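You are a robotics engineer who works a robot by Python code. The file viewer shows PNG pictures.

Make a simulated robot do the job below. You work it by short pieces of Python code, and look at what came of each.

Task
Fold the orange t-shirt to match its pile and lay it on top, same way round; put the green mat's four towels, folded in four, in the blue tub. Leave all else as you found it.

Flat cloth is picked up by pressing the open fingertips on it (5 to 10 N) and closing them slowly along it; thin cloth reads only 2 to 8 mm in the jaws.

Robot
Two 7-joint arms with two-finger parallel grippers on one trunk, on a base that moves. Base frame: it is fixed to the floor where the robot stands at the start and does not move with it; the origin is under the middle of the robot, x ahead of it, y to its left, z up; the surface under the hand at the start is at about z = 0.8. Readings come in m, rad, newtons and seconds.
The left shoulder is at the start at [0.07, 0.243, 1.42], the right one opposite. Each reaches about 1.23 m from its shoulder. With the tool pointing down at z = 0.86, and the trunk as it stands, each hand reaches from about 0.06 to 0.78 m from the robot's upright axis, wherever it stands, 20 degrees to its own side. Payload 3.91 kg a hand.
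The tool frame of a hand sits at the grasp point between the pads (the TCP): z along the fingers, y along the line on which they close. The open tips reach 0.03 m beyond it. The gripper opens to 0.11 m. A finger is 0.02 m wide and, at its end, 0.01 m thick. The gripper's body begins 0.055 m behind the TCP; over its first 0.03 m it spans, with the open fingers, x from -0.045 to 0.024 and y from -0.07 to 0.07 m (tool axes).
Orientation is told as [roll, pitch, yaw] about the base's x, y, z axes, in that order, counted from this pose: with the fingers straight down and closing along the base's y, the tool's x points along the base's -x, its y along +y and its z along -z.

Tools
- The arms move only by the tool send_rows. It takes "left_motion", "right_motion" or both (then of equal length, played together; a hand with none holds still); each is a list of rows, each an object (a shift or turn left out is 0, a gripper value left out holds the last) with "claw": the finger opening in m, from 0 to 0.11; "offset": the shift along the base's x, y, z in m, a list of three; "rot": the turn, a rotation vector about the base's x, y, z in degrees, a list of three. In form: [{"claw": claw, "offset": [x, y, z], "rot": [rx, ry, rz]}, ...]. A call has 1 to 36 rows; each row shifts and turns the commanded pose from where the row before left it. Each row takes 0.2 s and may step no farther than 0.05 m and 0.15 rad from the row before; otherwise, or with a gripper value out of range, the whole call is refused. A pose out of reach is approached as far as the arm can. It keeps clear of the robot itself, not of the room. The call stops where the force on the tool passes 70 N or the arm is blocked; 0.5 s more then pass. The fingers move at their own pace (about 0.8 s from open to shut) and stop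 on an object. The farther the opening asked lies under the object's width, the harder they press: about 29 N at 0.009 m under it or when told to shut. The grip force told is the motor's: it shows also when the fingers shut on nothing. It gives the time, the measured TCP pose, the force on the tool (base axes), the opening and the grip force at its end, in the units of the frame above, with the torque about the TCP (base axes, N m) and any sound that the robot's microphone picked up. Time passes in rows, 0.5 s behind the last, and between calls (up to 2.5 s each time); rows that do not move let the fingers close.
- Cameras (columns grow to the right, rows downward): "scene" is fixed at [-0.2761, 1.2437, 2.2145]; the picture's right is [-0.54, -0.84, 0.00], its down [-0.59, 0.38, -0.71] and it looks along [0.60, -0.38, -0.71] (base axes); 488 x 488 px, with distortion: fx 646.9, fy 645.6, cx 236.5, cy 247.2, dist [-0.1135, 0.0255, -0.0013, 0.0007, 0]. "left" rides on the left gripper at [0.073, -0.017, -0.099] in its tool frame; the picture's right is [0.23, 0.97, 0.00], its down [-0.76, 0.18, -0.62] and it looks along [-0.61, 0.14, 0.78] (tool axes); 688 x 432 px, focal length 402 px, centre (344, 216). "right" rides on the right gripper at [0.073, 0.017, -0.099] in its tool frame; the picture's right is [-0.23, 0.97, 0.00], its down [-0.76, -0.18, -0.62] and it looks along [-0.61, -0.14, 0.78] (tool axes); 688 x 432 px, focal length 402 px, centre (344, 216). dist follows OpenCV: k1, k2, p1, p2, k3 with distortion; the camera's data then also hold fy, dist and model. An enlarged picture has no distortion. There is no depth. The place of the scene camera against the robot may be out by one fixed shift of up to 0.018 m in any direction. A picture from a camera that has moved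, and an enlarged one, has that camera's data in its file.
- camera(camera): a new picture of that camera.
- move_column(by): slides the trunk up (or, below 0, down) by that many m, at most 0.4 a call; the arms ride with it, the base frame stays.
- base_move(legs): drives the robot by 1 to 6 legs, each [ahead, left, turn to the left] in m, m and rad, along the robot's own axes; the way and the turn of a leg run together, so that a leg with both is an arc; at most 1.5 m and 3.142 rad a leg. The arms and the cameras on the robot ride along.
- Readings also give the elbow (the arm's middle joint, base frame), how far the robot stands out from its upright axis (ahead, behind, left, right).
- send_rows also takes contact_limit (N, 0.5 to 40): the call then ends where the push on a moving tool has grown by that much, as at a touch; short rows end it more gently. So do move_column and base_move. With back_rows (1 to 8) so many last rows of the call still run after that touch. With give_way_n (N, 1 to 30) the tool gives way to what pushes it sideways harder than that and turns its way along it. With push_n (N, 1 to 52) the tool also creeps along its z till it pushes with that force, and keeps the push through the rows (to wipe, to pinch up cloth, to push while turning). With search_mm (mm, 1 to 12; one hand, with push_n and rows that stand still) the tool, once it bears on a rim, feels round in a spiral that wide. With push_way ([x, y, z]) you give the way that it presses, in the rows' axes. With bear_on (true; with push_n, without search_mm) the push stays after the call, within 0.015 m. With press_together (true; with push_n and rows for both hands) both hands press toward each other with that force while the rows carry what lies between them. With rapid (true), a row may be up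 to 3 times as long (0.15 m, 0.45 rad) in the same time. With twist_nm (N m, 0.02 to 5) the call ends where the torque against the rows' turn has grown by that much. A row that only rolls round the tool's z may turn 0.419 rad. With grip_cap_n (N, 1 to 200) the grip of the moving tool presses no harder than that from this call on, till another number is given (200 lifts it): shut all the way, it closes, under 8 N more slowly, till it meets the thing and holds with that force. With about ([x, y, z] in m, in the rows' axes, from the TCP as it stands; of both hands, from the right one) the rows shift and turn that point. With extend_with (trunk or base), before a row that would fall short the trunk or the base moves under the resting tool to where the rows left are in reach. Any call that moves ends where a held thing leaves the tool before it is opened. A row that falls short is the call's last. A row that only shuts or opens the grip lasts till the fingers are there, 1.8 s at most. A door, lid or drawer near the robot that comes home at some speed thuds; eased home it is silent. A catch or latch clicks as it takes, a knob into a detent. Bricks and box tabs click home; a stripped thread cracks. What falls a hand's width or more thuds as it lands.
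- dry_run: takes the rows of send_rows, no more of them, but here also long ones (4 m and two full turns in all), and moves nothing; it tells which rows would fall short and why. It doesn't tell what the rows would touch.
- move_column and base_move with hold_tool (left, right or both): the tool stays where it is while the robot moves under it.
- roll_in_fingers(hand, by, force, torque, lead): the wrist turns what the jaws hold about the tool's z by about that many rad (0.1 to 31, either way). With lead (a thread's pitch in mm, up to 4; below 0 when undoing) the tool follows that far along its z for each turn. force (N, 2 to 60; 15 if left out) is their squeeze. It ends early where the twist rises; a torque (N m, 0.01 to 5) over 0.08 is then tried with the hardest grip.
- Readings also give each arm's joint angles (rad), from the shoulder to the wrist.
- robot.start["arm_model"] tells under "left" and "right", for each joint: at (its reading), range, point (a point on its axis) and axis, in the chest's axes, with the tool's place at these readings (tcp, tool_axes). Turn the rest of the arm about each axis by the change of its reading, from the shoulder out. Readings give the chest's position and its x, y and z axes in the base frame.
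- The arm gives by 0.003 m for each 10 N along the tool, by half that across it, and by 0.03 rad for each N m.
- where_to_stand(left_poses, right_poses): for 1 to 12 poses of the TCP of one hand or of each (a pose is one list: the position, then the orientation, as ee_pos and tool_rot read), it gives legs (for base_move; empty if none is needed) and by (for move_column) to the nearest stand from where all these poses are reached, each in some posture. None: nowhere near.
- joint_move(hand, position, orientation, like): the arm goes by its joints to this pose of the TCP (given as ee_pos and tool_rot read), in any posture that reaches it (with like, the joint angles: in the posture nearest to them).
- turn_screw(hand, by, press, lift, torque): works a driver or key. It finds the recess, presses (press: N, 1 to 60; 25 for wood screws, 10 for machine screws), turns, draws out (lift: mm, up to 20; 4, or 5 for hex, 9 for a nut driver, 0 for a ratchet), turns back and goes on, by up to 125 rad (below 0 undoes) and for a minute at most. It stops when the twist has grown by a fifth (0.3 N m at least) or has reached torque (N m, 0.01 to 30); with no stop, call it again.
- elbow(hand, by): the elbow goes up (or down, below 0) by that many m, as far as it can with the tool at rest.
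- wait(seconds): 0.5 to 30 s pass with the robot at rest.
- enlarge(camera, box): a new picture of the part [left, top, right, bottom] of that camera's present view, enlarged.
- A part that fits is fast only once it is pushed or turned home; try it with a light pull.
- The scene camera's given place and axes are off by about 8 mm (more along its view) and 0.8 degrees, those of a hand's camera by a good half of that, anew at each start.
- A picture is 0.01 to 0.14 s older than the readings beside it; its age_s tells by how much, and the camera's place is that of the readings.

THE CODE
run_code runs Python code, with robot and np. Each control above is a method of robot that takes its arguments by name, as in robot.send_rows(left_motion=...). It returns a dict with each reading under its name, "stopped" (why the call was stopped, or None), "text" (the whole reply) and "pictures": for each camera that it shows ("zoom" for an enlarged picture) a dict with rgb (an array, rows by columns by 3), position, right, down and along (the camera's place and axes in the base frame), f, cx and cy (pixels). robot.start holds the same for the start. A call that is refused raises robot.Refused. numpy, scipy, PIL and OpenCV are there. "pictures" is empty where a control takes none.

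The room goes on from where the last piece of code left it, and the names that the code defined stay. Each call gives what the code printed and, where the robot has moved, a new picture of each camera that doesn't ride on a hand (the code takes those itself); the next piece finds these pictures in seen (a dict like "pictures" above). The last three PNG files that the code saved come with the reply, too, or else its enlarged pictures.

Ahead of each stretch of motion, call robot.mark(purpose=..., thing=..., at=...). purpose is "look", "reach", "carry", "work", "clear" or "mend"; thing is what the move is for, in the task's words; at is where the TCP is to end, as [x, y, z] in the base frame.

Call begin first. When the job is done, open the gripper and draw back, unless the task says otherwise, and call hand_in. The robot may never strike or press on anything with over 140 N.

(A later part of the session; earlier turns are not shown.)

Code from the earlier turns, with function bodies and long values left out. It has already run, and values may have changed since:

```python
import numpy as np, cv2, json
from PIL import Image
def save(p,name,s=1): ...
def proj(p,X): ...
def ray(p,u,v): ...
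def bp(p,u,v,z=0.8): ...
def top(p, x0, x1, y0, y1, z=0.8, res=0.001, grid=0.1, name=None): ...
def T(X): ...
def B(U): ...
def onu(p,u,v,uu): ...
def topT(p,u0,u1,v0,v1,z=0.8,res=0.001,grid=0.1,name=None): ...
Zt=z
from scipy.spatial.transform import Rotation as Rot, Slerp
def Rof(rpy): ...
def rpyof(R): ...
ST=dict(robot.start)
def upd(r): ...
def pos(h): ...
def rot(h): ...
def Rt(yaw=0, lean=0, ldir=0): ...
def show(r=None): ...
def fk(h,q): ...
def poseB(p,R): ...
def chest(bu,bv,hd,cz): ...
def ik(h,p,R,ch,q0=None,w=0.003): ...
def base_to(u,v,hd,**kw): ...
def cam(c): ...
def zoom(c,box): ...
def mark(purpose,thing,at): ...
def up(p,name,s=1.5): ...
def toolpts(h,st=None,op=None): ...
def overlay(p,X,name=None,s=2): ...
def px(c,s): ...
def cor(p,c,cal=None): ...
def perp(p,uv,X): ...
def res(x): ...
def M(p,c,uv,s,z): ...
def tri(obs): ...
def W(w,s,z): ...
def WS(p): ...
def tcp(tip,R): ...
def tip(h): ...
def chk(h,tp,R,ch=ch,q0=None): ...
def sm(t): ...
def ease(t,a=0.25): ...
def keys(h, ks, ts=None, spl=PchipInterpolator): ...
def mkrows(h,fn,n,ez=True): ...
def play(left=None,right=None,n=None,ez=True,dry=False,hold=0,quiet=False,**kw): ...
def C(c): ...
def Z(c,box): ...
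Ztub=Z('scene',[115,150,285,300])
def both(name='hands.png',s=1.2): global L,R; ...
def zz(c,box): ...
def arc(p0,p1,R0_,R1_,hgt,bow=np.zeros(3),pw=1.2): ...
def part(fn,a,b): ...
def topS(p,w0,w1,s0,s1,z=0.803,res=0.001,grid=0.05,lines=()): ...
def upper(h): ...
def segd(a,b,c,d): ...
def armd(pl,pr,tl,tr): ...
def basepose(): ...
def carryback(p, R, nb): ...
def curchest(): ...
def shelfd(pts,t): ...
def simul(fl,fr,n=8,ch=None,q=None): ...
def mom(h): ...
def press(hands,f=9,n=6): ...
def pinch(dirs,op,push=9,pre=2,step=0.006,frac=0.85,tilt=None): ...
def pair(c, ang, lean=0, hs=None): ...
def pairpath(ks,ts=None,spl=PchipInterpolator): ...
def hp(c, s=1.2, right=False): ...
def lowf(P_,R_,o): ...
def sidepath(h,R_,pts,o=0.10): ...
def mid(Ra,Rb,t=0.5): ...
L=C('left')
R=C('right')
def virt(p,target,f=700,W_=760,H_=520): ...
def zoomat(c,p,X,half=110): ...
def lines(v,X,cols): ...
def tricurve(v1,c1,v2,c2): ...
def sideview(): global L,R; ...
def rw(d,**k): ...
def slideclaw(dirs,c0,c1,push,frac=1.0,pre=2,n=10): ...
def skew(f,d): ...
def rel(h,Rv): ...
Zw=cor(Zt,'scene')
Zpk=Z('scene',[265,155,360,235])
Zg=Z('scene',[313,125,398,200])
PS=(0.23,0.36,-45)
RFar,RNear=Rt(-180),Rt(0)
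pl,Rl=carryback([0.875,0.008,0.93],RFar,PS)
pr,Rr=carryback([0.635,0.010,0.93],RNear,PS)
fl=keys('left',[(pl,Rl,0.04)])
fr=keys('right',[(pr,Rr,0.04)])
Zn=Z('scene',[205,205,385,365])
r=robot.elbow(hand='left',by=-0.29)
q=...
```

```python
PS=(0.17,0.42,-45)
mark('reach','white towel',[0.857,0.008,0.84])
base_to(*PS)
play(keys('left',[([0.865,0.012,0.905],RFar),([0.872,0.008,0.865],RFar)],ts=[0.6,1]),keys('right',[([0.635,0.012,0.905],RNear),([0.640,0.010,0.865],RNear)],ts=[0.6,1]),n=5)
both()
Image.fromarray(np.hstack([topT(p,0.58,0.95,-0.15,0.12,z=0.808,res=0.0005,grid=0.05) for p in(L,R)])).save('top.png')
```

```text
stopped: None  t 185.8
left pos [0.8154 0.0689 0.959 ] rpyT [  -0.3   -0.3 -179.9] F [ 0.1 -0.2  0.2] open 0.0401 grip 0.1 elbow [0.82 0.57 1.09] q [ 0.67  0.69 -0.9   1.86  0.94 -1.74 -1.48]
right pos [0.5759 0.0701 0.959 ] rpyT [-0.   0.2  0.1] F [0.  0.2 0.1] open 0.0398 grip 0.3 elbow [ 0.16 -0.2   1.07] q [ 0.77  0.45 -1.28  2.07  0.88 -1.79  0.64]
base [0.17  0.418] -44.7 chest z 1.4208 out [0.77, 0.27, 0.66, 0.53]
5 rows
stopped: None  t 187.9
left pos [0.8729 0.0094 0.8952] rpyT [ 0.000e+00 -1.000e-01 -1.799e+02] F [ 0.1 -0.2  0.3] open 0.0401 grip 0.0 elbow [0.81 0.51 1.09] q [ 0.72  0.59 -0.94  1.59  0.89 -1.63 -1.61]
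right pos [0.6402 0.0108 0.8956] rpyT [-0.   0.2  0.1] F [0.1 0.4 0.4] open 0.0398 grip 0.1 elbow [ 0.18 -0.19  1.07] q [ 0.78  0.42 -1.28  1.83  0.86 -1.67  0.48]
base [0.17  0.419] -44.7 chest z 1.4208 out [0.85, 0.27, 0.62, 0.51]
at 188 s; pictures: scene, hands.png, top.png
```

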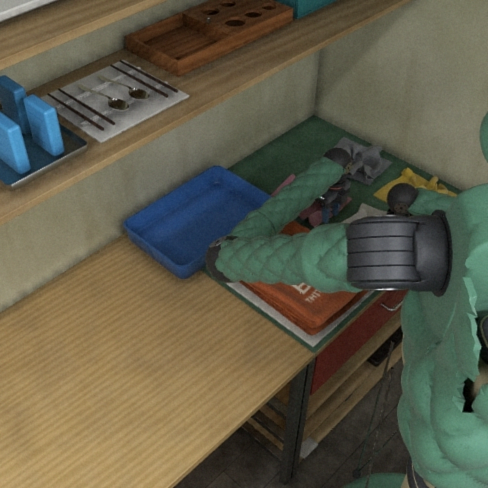

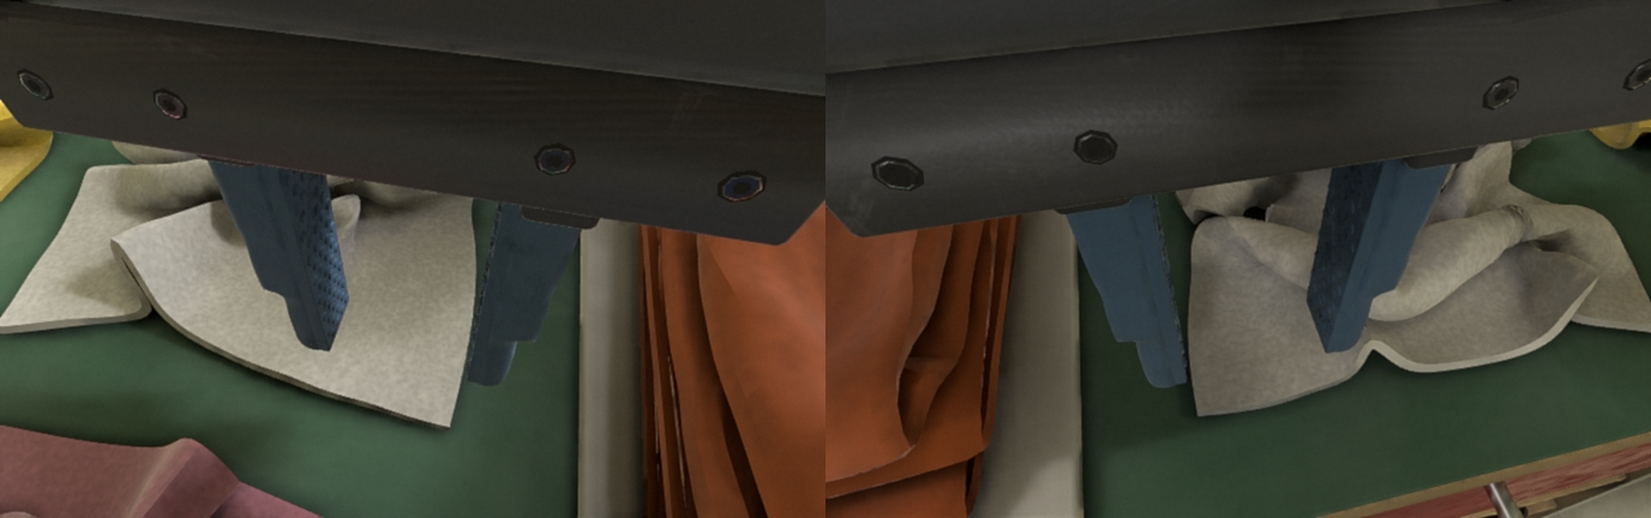

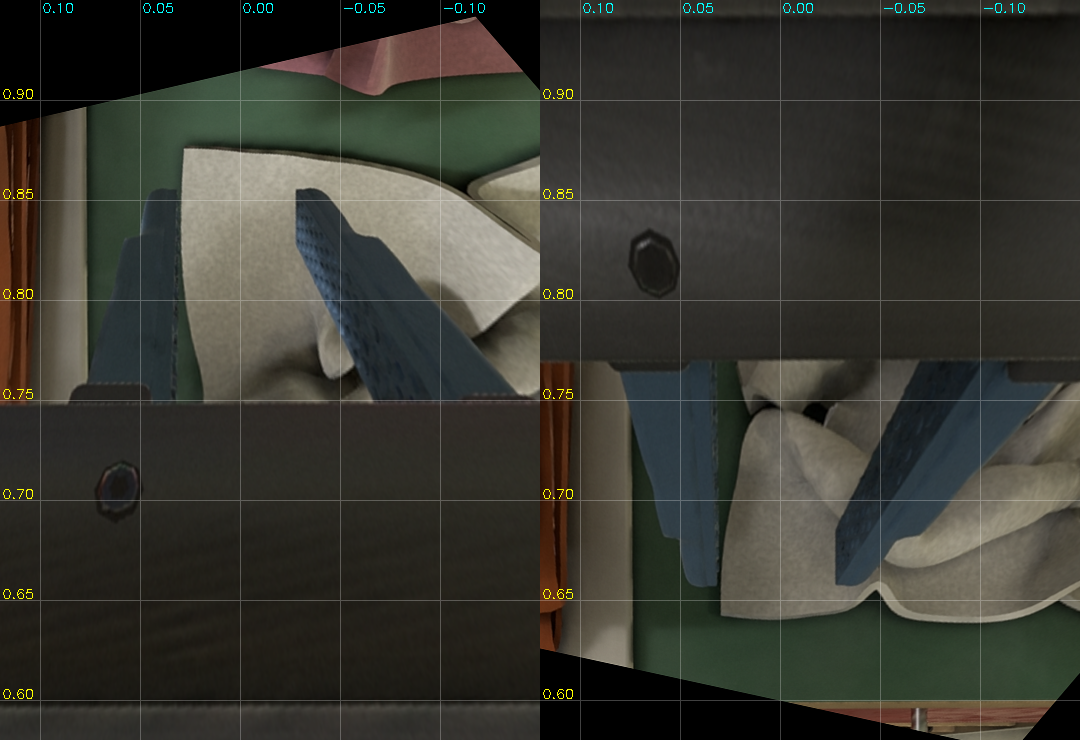

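```python
play(keys('left',[([0.863,-0.002,0.811],RFar)]),keys('right',[([0.656,0.0,0.811],RNear)]),n=4,quiet=True)
press(['left','right'],8,6)
mark('work','white towel',[0.863,-0.01,0.836])
pinch({'left':(0,-1),'right':(0,-1)},0.04,push=8,pre=1,frac=0.5)
both()
Image.fromarray(np.hstack([zz('left',[204,20,524,220]),zz('right',[164,20,484,220])])).save('z.png')
```

```text
left F tool [ 0.1 -1.2 -9.1] centre of pressure (tool x,y) [-0.0038 -0.0093] tip [ 0.8627 -0.0023  0.804 ] y axis [ 0. -1.  0.]
right F tool [ 0.9 -0.1 -8.8] centre of pressure (tool x,y) [-0.0011 -0.0027] tip [6.561e-01 2.000e-04 8.032e-01] y axis [-0.  1. -0.]
stopped: None  t 193.4
left pos [ 0.8633 -0.0102  0.8343] rpyT [  -0.2    0.2 -180. ] F [0.3 5.  6.6] open 0.0 grip 22.8 elbow [0.8  0.49 1.07] q [ 0.7   0.53 -0.98  1.48  0.84 -1.55 -1.64]
right pos [ 0.6567 -0.0061  0.8333] rpyT [ 0.6 -0.3 -0.1] F [-0.8  7.4  8.3] open 0.0043 grip 10.5 elbow [ 0.18 -0.18  1.06] q [ 0.76  0.4  -1.3   1.7   0.83 -1.56  0.42]
base [0.17  0.419] -44.7 chest z 1.4201 out [0.86, 0.27, 0.59, 0.5]
at 193 s; pictures: scene, hands.png, z.png
```

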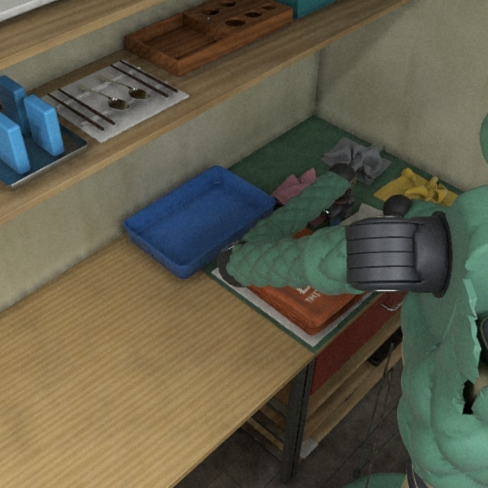

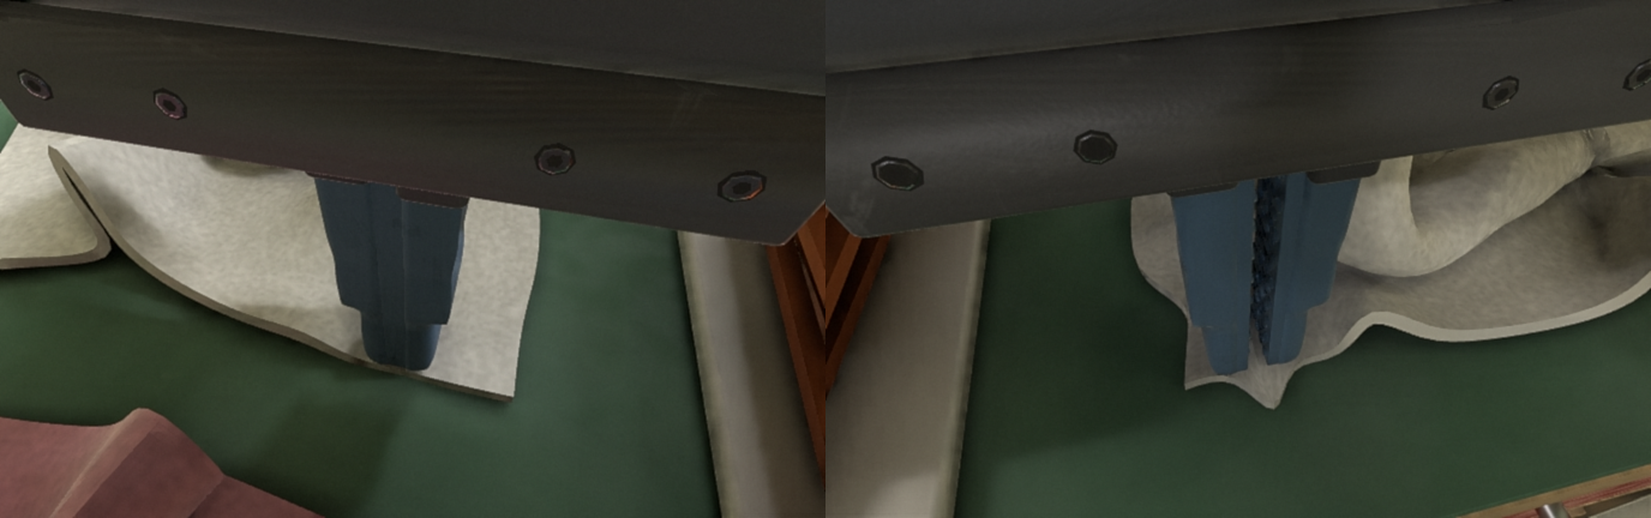

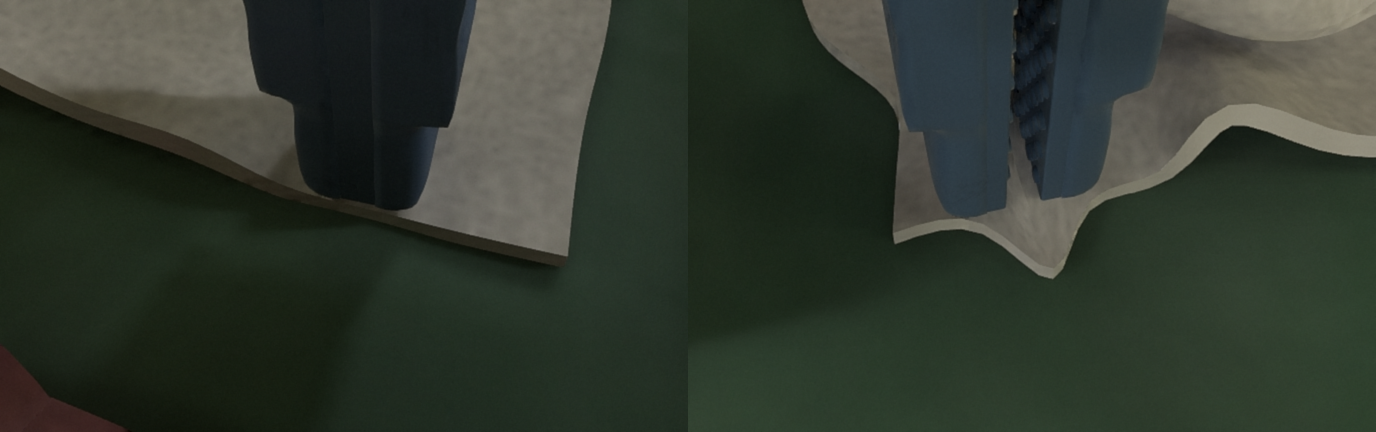

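```python
RFe,RNe=Rt(-180,1.2,90),Rt(0,1.2,90)
mark('mend','white towel',[0.86,0.007,0.834])
play(keys('left',[([0.863,-0.009,0.815],RFar,0.0),([0.859,0.008,0.815],RFe,0.058)],ts=[0.3,1]),keys('right',[([0.657,-0.005,0.809],RNear,0.02),([0.660,0.010,0.815],RNe,0.058)],ts=[0.3,1]),n=5,ez=False)
both()
Image.fromarray(np.hstack([topT(p,0.58,0.95,-0.15,0.12,z=0.806,res=0.0005,grid=0.05) for p in(L,R)])).save('top.png')
```

```text
5 rows
stopped: None  t 195.0
left pos [0.8577 0.008  0.8422] rpyT [ 1.600e+00 -1.000e-01  1.799e+02] F [ 0.2 -0.1  0.5] open 0.0576 grip 0.0 elbow [0.8  0.52 1.07] q [ 0.67  0.57 -0.96  1.55  0.85 -1.53 -1.62]
right pos [0.6586 0.0075 0.8425] rpyT [-1.6  0.  -0.2] F [0.  0.2 0. ] open 0.0578 grip 0.0 elbow [ 0.19 -0.18  1.06] q [ 0.76  0.38 -1.31  1.72  0.79 -1.6   0.46]
base [0.17  0.419] -44.7 chest z 1.4201 out [0.84, 0.27, 0.61, 0.49]
at 195 s; pictures: scene, hands.png, top.png
```

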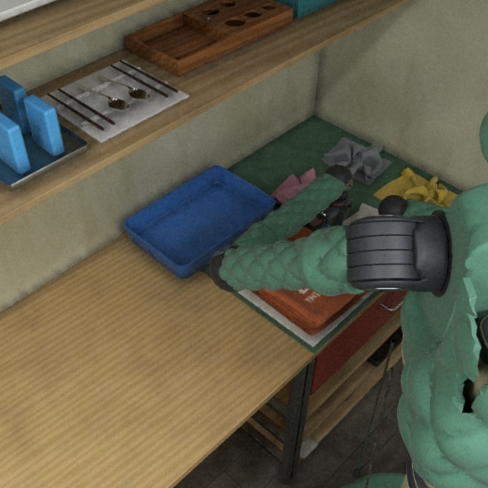

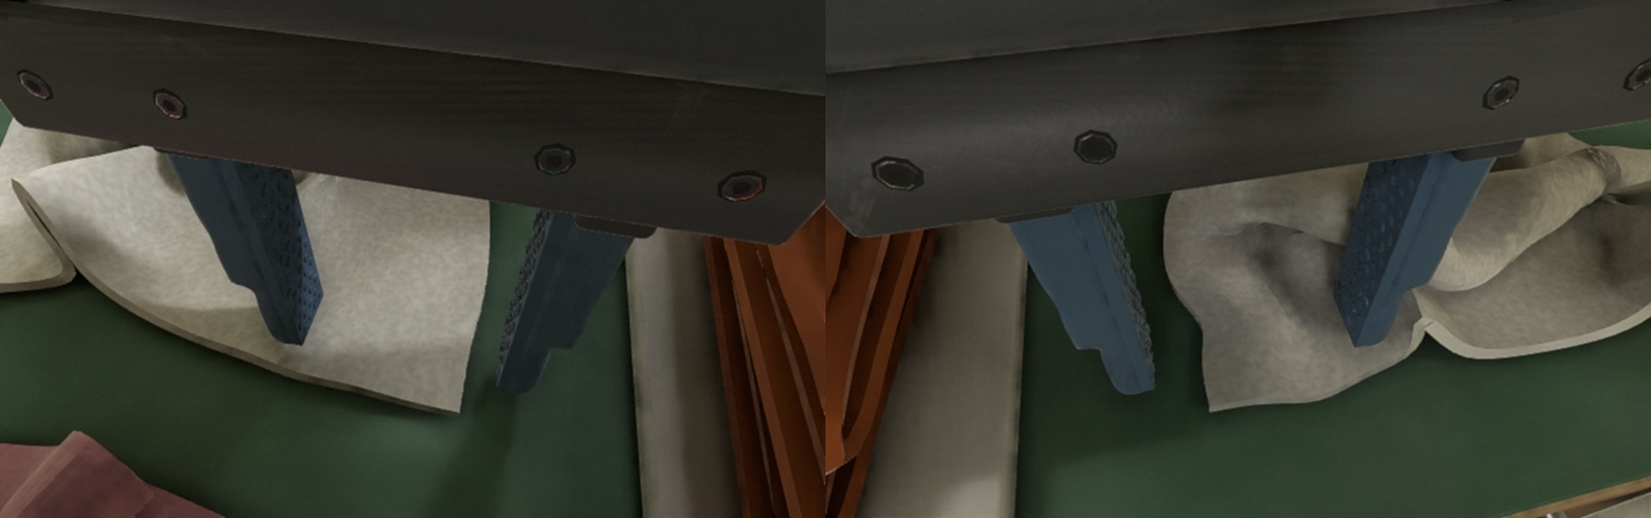

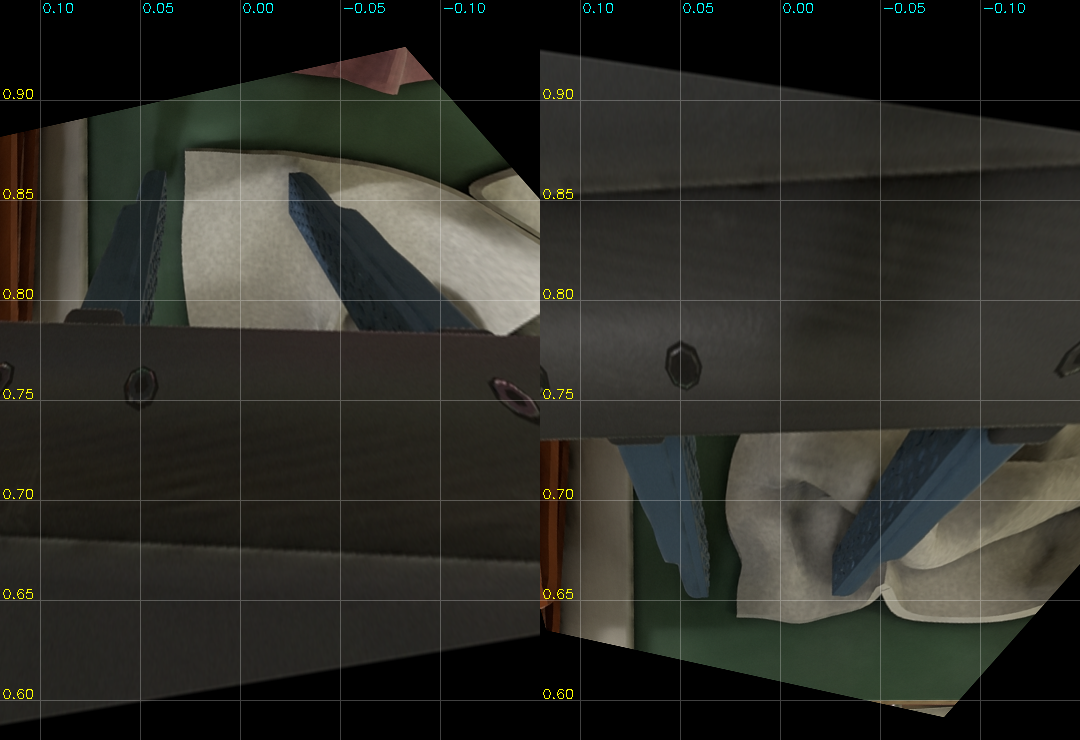

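```python
play(keys('left',[([0.858,0.003,0.808],RFe)]),keys('right',[([0.657,-0.001,0.808],RNe)]),n=2,quiet=True)
press(['left','right'],7,5)
pinch({'left':(0,-1),'right':(0,-1)},0.058,push=7,pre=1,frac=0.9)
both()
Image.fromarray(np.hstack([zz('left',[204,20,524,220]),zz('right',[164,20,484,220])])).save('z.png')
```

```text
left F tool [ 0.5 -2.2 -7.5] centre of pressure (tool x,y) [-0.0109  0.0298] tip [0.8582 0.0014 0.8029] y axis [-0.   -1.    0.02]
right F tool [ 3.3  0.5 -7.6] centre of pressure (tool x,y) [-0.0048 -0.0404] tip [ 0.6574 -0.001   0.8019] y axis [-0.    1.   -0.03]
stopped: None  t 201.3
left pos [ 0.8586 -0.0205  0.8335] rpyT [ 9.000e-01  1.000e-01 -1.799e+02] F [-0.   5.5  6.5] open 0.0116 grip 28.6 elbow [0.79 0.48 1.06] q [ 0.7   0.52 -0.98  1.47  0.84 -1.53 -1.63]
right pos [ 0.6576 -0.023   0.8327] rpyT [-1.3 -0.1  0.2] F [-0.2  4.1  7.8] open 0.0048 grip 28.8 elbow [ 0.18 -0.18  1.06] q [ 0.77  0.4  -1.3   1.68  0.81 -1.56  0.4 ]
base [0.17  0.419] -44.7 chest z 1.4202 out [0.86, 0.27, 0.58, 0.51]
at 201 s; pictures: scene, hands.png, z.png
```

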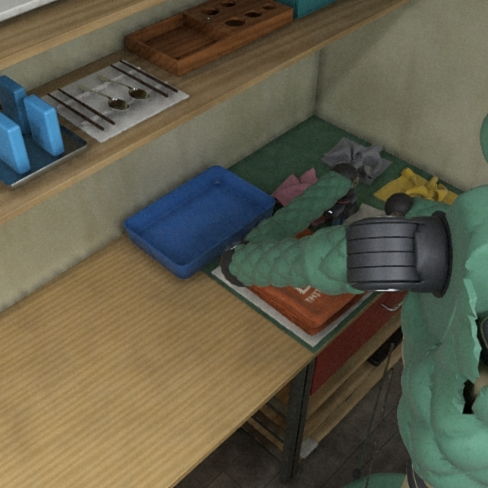

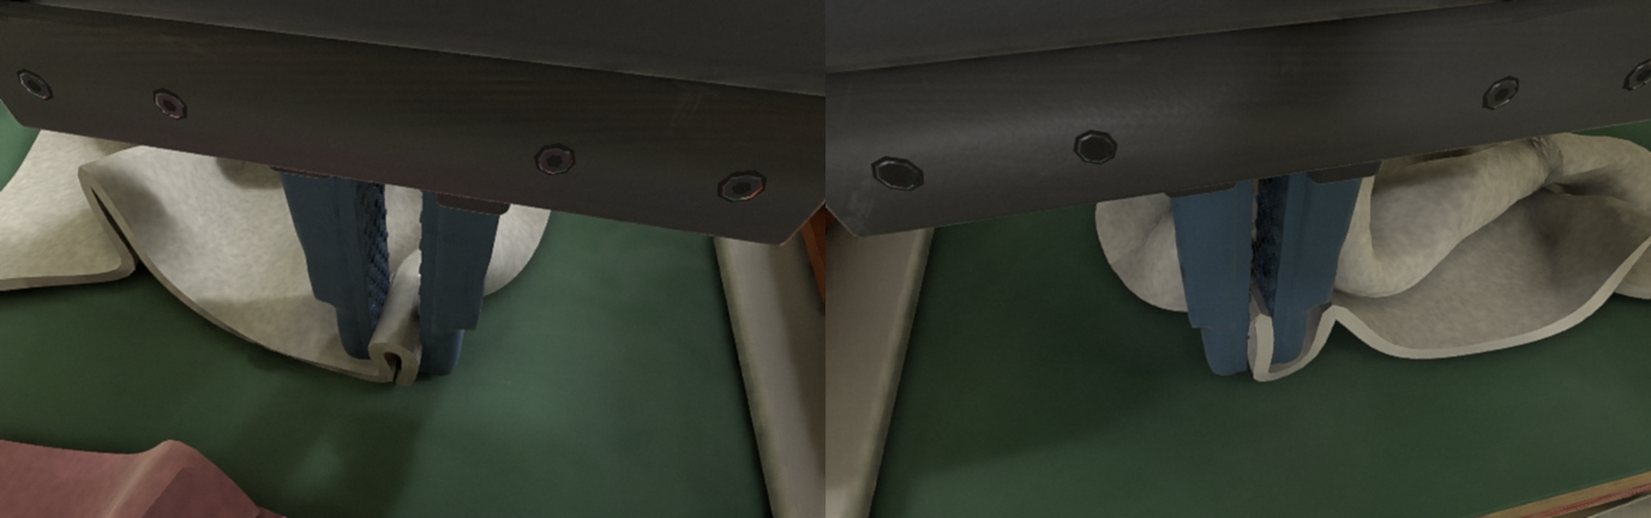

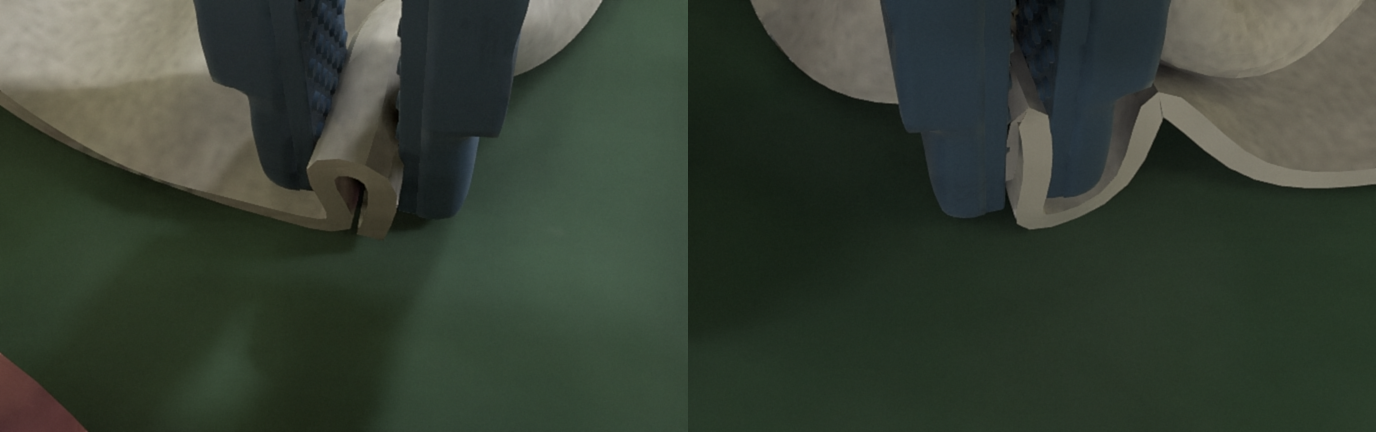

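```python
def cur_pair():
    a,b=tip('left'),tip('right');d=a-b
    return (a+b)/2,np.degrees(np.arctan2(d[1],d[0]))-90,np.linalg.norm(d[:2])/2
c0,a0,h0=cur_pair();print(c0,a0,h0)
ul,ur=pairpath([(c0,-90,-1,h0),([0.757,-0.03,0.90],-86,-5,0.115),([0.755,-0.01,1.03],-70,-16,0.13),([0.755,0.03,1.13],-55,-25,0.135)],ts=[0,0.25,0.62,1])
simul(ul,ur,3)
mark('carry','white towel',[0.87,0.9,0.85])
play(ul,ur,n=13)
both()
Zs=Z('scene',[270,130,470,330]);save(Zs,'z2.png',2)
```

```text
[ 0.75819406 -0.02232608  0.80310595] -89.2177718745832 0.10049503681697163
0.00 l e0.000 q[ 0.7  0.5 -1.   1.4  0.8 -1.5 -1.7] elb[0.79 0.48 1.06] shelf0.38 rwall0.46 r e0.000 q[ 0.8  0.4 -1.3  1.7  0.8 -1.6  0.4] elb[ 0.19 -0.18  1.06] shelf0.50 rwall0.30 d0.20
0.33 l e0.000 q[ 0.7  0.6 -0.9  1.6  0.9 -1.6 -1.5] elb[0.82 0.51 1.09] shelf0.27 rwall0.47 r e0.000 q[ 0.9  0.5 -1.3  1.9  0.9 -1.7  0.4] elb[ 0.18 -0.23  1.11] shelf0.43 rwall0.26 d0.24
0.67 l e0.000 q[ 0.7  0.7 -0.7  1.9  0.9 -1.6 -1.2] elb[0.83 0.58 1.11] shelf0.20 rwall0.54 r e0.000 q[ 1.   0.5 -1.3  2.   0.8 -1.8  0.2] elb[ 0.2  -0.27  1.18] shelf0.41 rwall0.22 d0.26
1.00 l e0.000 q[ 0.6  0.8 -0.6  2.1  0.8 -1.7 -0.9] elb[0.83 0.64 1.13] shelf0.20 rwall0.60 r e0.000 q[ 1.2  0.5 -1.3  2.1  0.8 -1.8  0. ] elb[ 0.21 -0.28  1.23] shelf0.41 rwall0.20 d0.27
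13 rows
stopped: None  t 205.1
left pos [0.8576 0.1175 1.1551] rpyT [  24.9    0.  -145.3] F [ 0.5 -0.4 -0.1] open 0.0119 grip 29.2 elbow [0.84 0.65 1.13] q [ 0.62  0.84 -0.59  2.18  0.85 -1.68 -0.9 ]
right pos [ 0.6372 -0.0376  1.1545] rpyT [-25.1  -0.1  34.9] F [-0.  -0.1 -0.4] open 0.0048 grip 28.8 elbow [ 0.21 -0.29  1.25] q [ 1.2   0.52 -1.37  2.14  0.85 -1.81  0.09]
base [0.17  0.419] -44.7 chest z 1.4206 out [0.73, 0.27, 0.73, 0.56]
at 206 s; pictures: scene, hands.png, z2.png
```

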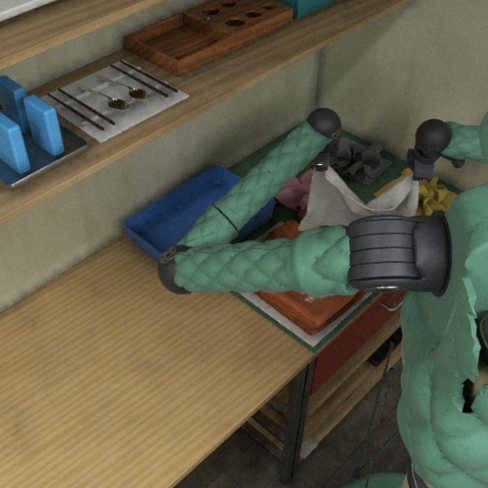

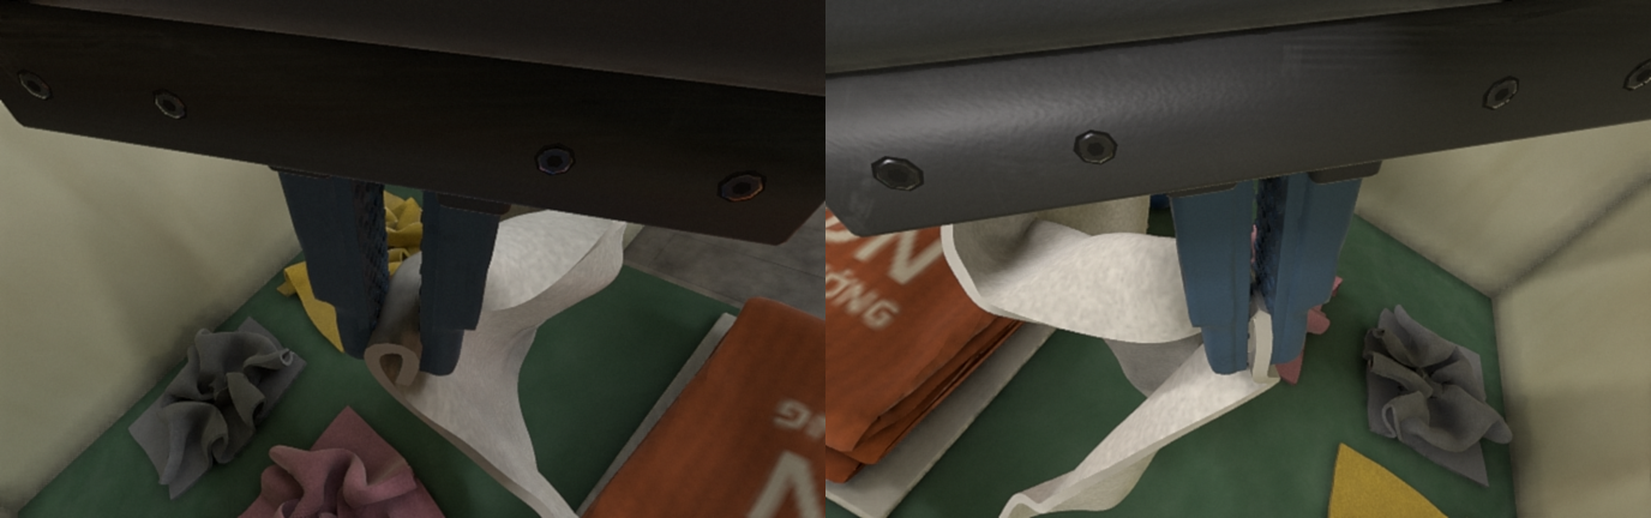

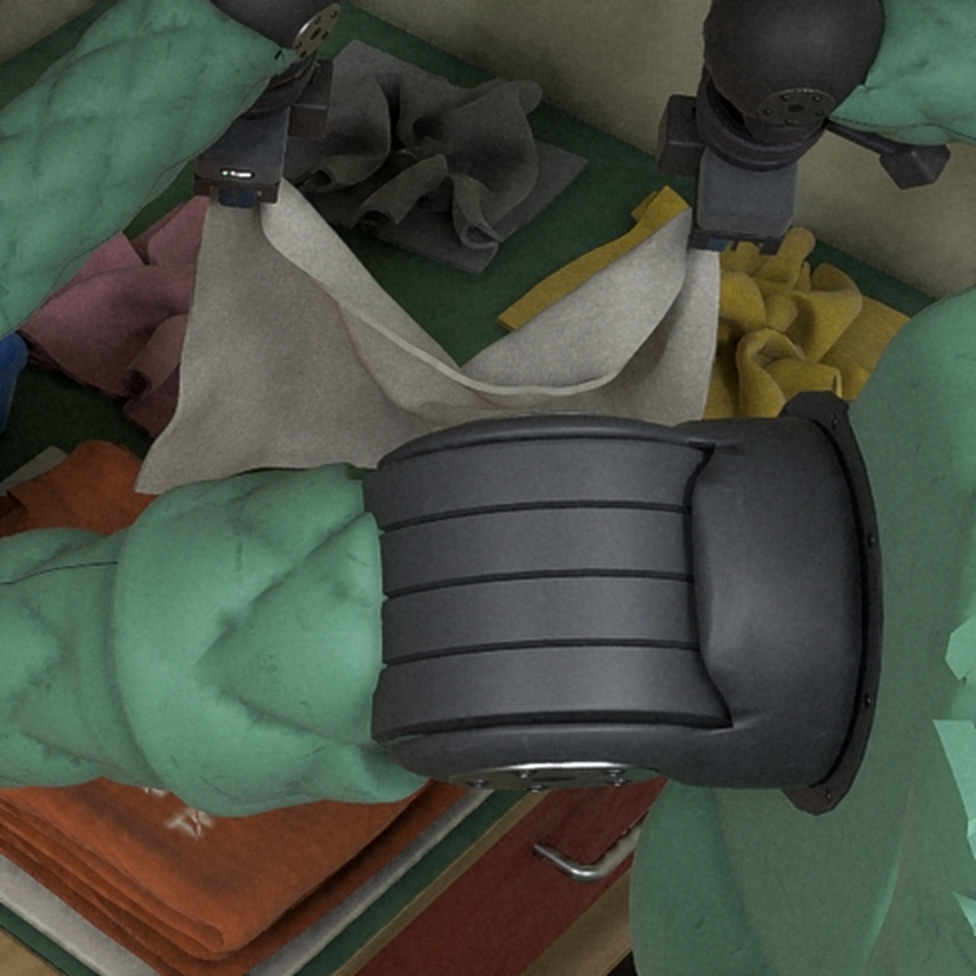

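```python
def spread(maxd,lim=2.5,step=0.005):
    a,b=tip('left'),tip('right');d=(a-b);d[2]=0;d/=np.linalg.norm(d);n=int(round(maxd/step))
    r=robot.send_rows(left_motion=[rw(d*step)]*n,right_motion=[rw(-d*step)]*n,contact_limit=lim);show(r);print(cur_pair());return r
c0,a0,h0=cur_pair()
ul,ur=pairpath([(c0,a0,-25,h0),(c0+[-0.005,0.01,0.025],-52,-27,0.157)])
play(ul,ur,n=3,quiet=True)
spread(0.05)
both()
Zs=Z('scene',[270,130,470,330]);save(Zs,'z2.png',2)
```

```text
stopped: stopped in row 10 (right hand): the force on the tool changed by as much as was asked; the commanded pose now lies on the row's line, as far along as the tool got  t 212.3
left pos [0.8965 0.1705 1.1794] rpyT [  26.9    0.  -141.7] F [-1.7 -1.6 -0.4] open 0.0121 grip 28.2 elbow [0.84 0.71 1.16] q [ 0.57  0.96 -0.49  2.2   0.91 -1.63 -0.89]
right pos [ 0.5868 -0.0708  1.1788] rpyT [-26.9   0.   38.1] F [ 1.9  1.4 -0.1] open 0.0048 grip 29.2 elbow [ 0.14 -0.31  1.27] q [ 1.21  0.65 -1.34  2.25  0.87 -1.78  0.01]
base [0.17  0.419] -44.7 chest z 1.4206 out [0.72, 0.27, 0.78, 0.62]
(array([0.75000894, 0.03921232, 1.15234616]), np.float64(-52.07209849260947), np.float64(0.19634294960756582))
at 213 s; pictures: scene, hands.png, z2.png
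```

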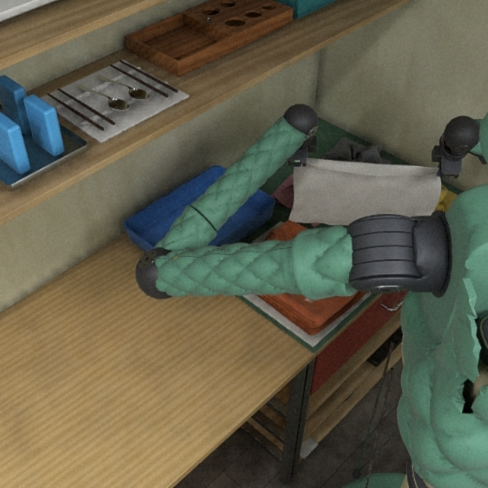

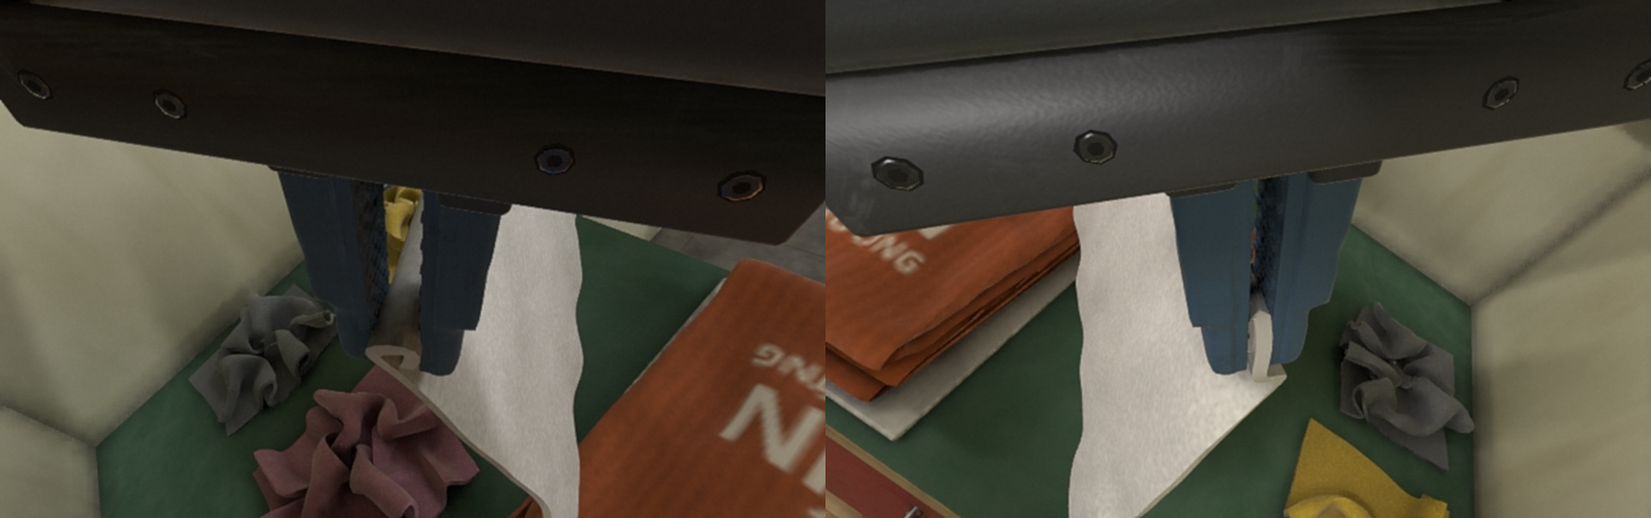

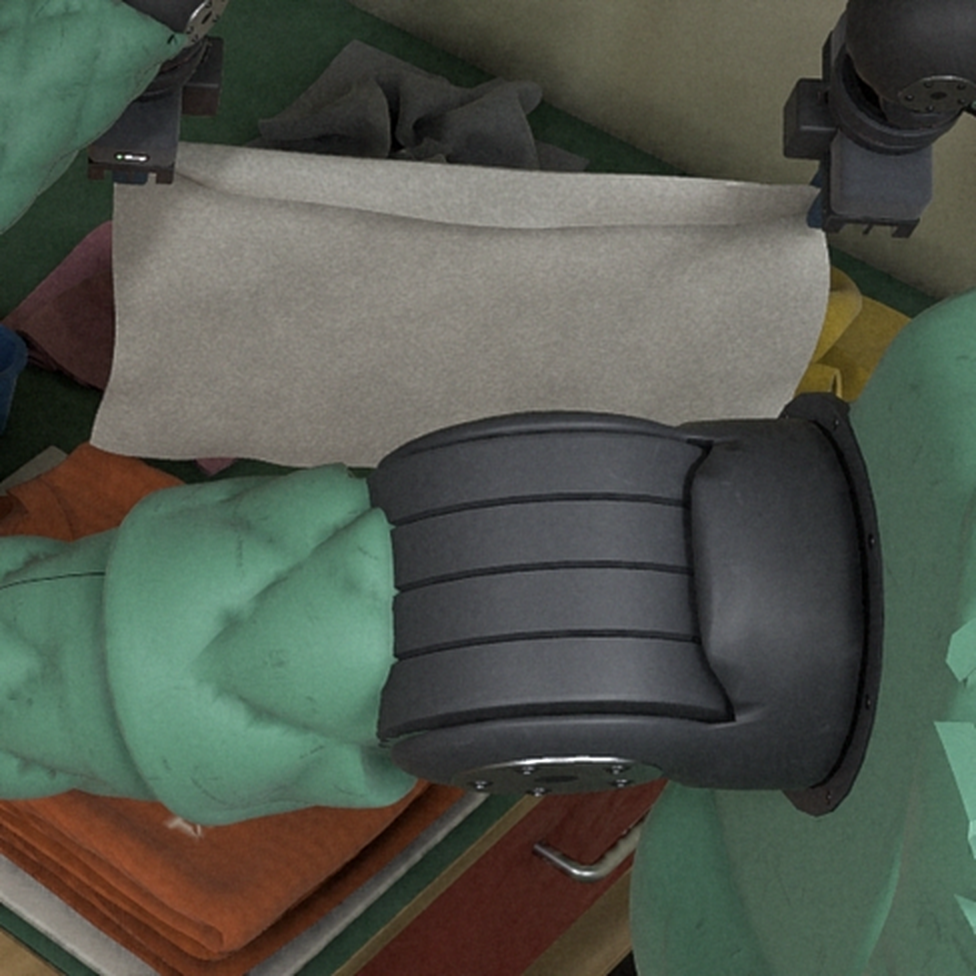

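```python
def onplane(p,uv,pt,ang):
    n=np.array([np.cos(np.radians(ang)),np.sin(np.radians(ang)),0]);d=T(ray(p,*uv));o=T(p['position'])
    return o+d*((np.array(pt)-o)@n)/(d@n)
c0,a0,h0=cur_pair()
for c in[(90,442),(220,457),(370,467),(175,143),(820,186)]:
    x=onplane(Zs,px(c,2),c0,a0);print(c,x.round(3),'below tips',round(c0[2]-x[2],3))
FS=(0.2,0.5,7.5)
u,v,h=basepose();Q=Rot.from_euler('z',FS[2]-h,degrees=True).as_matrix();print(Q@(c0-[u,v,0])+[FS[0],FS[1],0],a0+FS[2]-h)
for hd in('left','right'):
    e=T(ST[hd+'_elbow'])
    for t in np.linspace(0,1,6):
        Q=Rot.from_euler('z',(FS[2]-h)*t,degrees=True).as_matrix();print(hd,(Q@(e-[u,v,0])+[u+(FS[0]-u)*t,v+(FS[1]-v)*t,0]).round(2),end=' ')
    print()
Image.fromarray(topT(cor(Ztub,'scene') if not Ztub.get('cal') else Ztub,0.98,1.42,-0.05,0.55,z=0.885,res=0.0008,grid=0.05)).save('top.png');save(Ztub,'z.png',2)
```

```text
(90, 442) [0.912 0.166 0.929] below tips 0.223
(220, 457) [0.848 0.116 0.925] below tips 0.227
(370, 467) [0.775 0.059 0.927] below tips 0.226
(175, 143) [0.885 0.144 1.164] below tips -0.012
(820, 186) [ 0.6   -0.078  1.166] below tips -0.014
[0.85492926 0.72544317 1.15234616] 0.12598868055964374
left [0.84 0.71 1.16] left [0.78 0.84 1.16] left [0.7  0.96 1.16] left [0.61 1.06 1.16] left [0.5  1.14 1.16] left [0.38 1.2  1.16] 
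right [ 0.14 -0.31  1.27] right [ 0.28 -0.29  1.27] right [ 0.42 -0.24  1.27] right [ 0.55 -0.17  1.27] right [ 0.66 -0.08  1.27] right [0.76 0.03 1.27]
at 213 s; pictures: top.png, z.png
```

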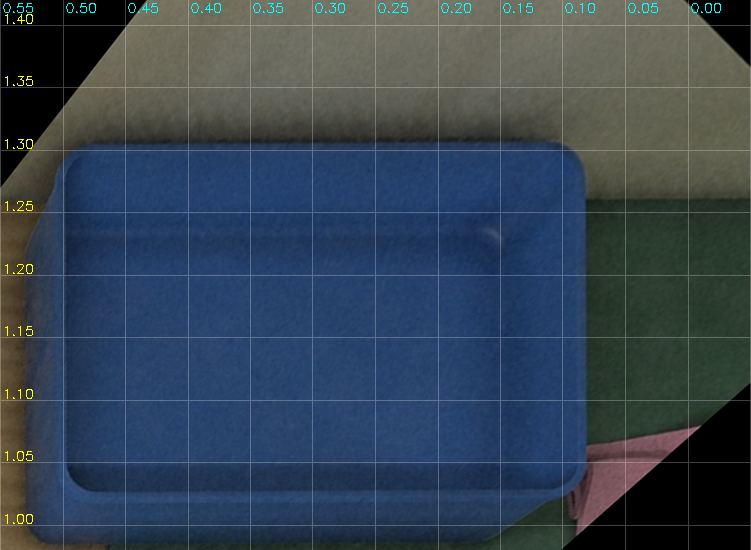

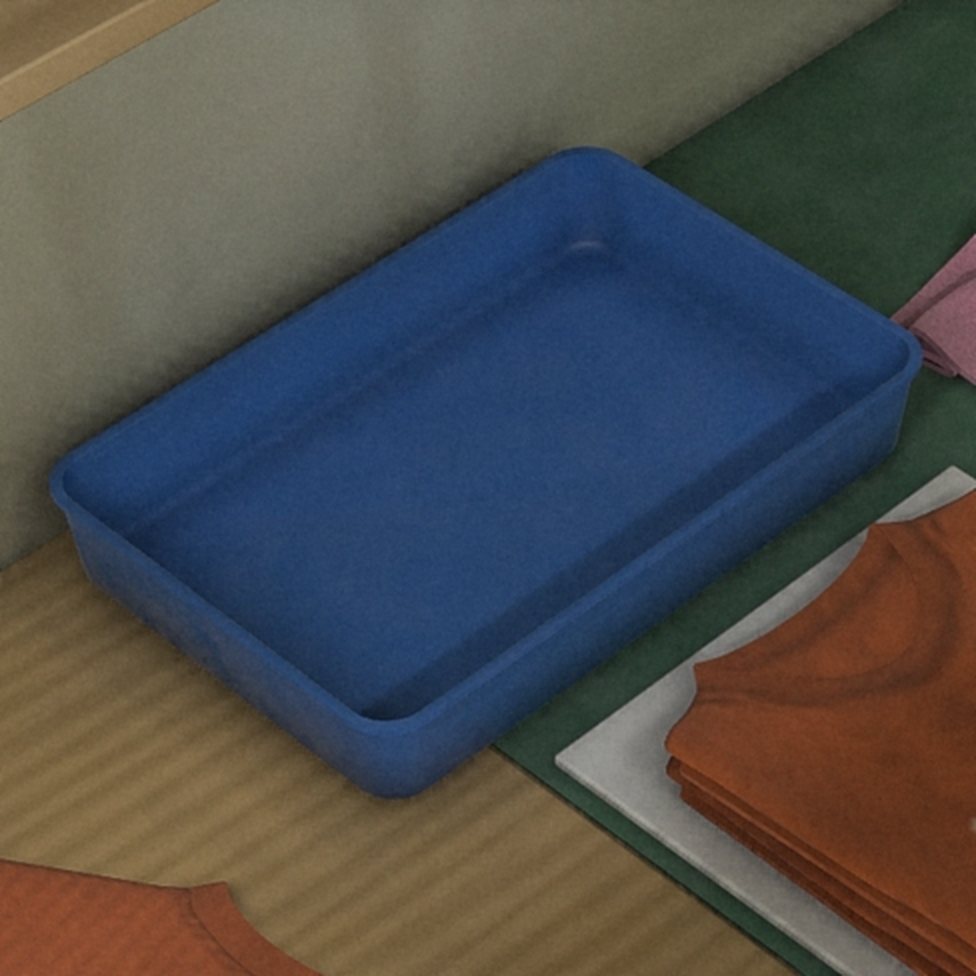

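```python
base_to(*FS)
c0,a0,h0=cur_pair();VC=0.735;print(c0,a0,h0)
ul,ur=pairpath([(c0,a0,-27,h0),([0.895,VC,1.075],0,-25,0.193),([0.865,VC,1.01],0,-22,0.193),([0.79,VC,0.945],0,-15,0.193),([0.715,VC,0.905],0,-5,0.193)],ts=[0,0.25,0.47,0.74,1])
dL=lambda t:np.array([0.008*sm((t-0.4)/0.6),0,-0.011*sm(t/0.25)+0.004*sm((t-0.4)/0.6)])
ul2=skew(ul,dL);ur2=skew(ur,lambda t:-dL(t))
play(ul2,ur2,n=14,dry=True)
mark('work','white towel',[0.815,VC+0.193,0.85])
play(ul2,ur2,n=14)
both()
Zs=Z('scene',[40,260,268,488]);save(Zs,'z2.png',2)
topT(Zs,0.58,1.05,0.42,1.05,z=0.804,res=0.0007,grid=0.05,name='top.png');
```

```text
stopped: None  t 218.2
left pos [0.841  0.9266 1.1792] rpyT [ 26.9  -0.1 -89.3] F [ 0.4 -2.1  0. ] open 0.0111 grip 27.2 elbow [0.38 1.21 1.16] q [ 0.57  0.96 -0.49  2.2   0.91 -1.63 -0.9 ]
right pos [0.8435 0.5338 1.1793] rpyT [-27.    0.   90.5] F [ 0.3  2.  -0.3] open 0.0048 grip 28.9 elbow [0.77 0.04 1.27] q [ 1.21  0.64 -1.34  2.25  0.87 -1.78  0.01]
base [0.205 0.503] 7.5 chest z 1.4206 out [0.72, 0.27, 0.78, 0.62]
[0.85585225 0.73029179 1.15250299] 0.37258085040966193 0.19640700354802715
14 every row is in reach
14 rows
stopped: None  t 222.2
left pos [0.7199 0.9275 0.9281] rpyT [  5.   -0.1 -89.9] F [ 0.2 -1.  -0.1] open 0.0048 grip 28.4 elbow [0.28 1.21 1.13] q [ 0.26  1.01 -0.65  2.12  0.88 -1.52 -0.9 ]
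right pos [0.7042 0.541  0.9422] rpyT [-4.9  0.2 89.9] F [ 0.2  0.5 -0.4] open 0.0048 grip 29.1 elbow [0.7  0.04 1.13] q [ 0.9   0.62 -1.5   2.19  0.84 -1.63  0.09]
base [0.205 0.503] 7.5 chest z 1.4203 out [0.62, 0.27, 0.79, 0.6]
at 223 s; pictures: scene, hands.png, z2.png, top.png
```

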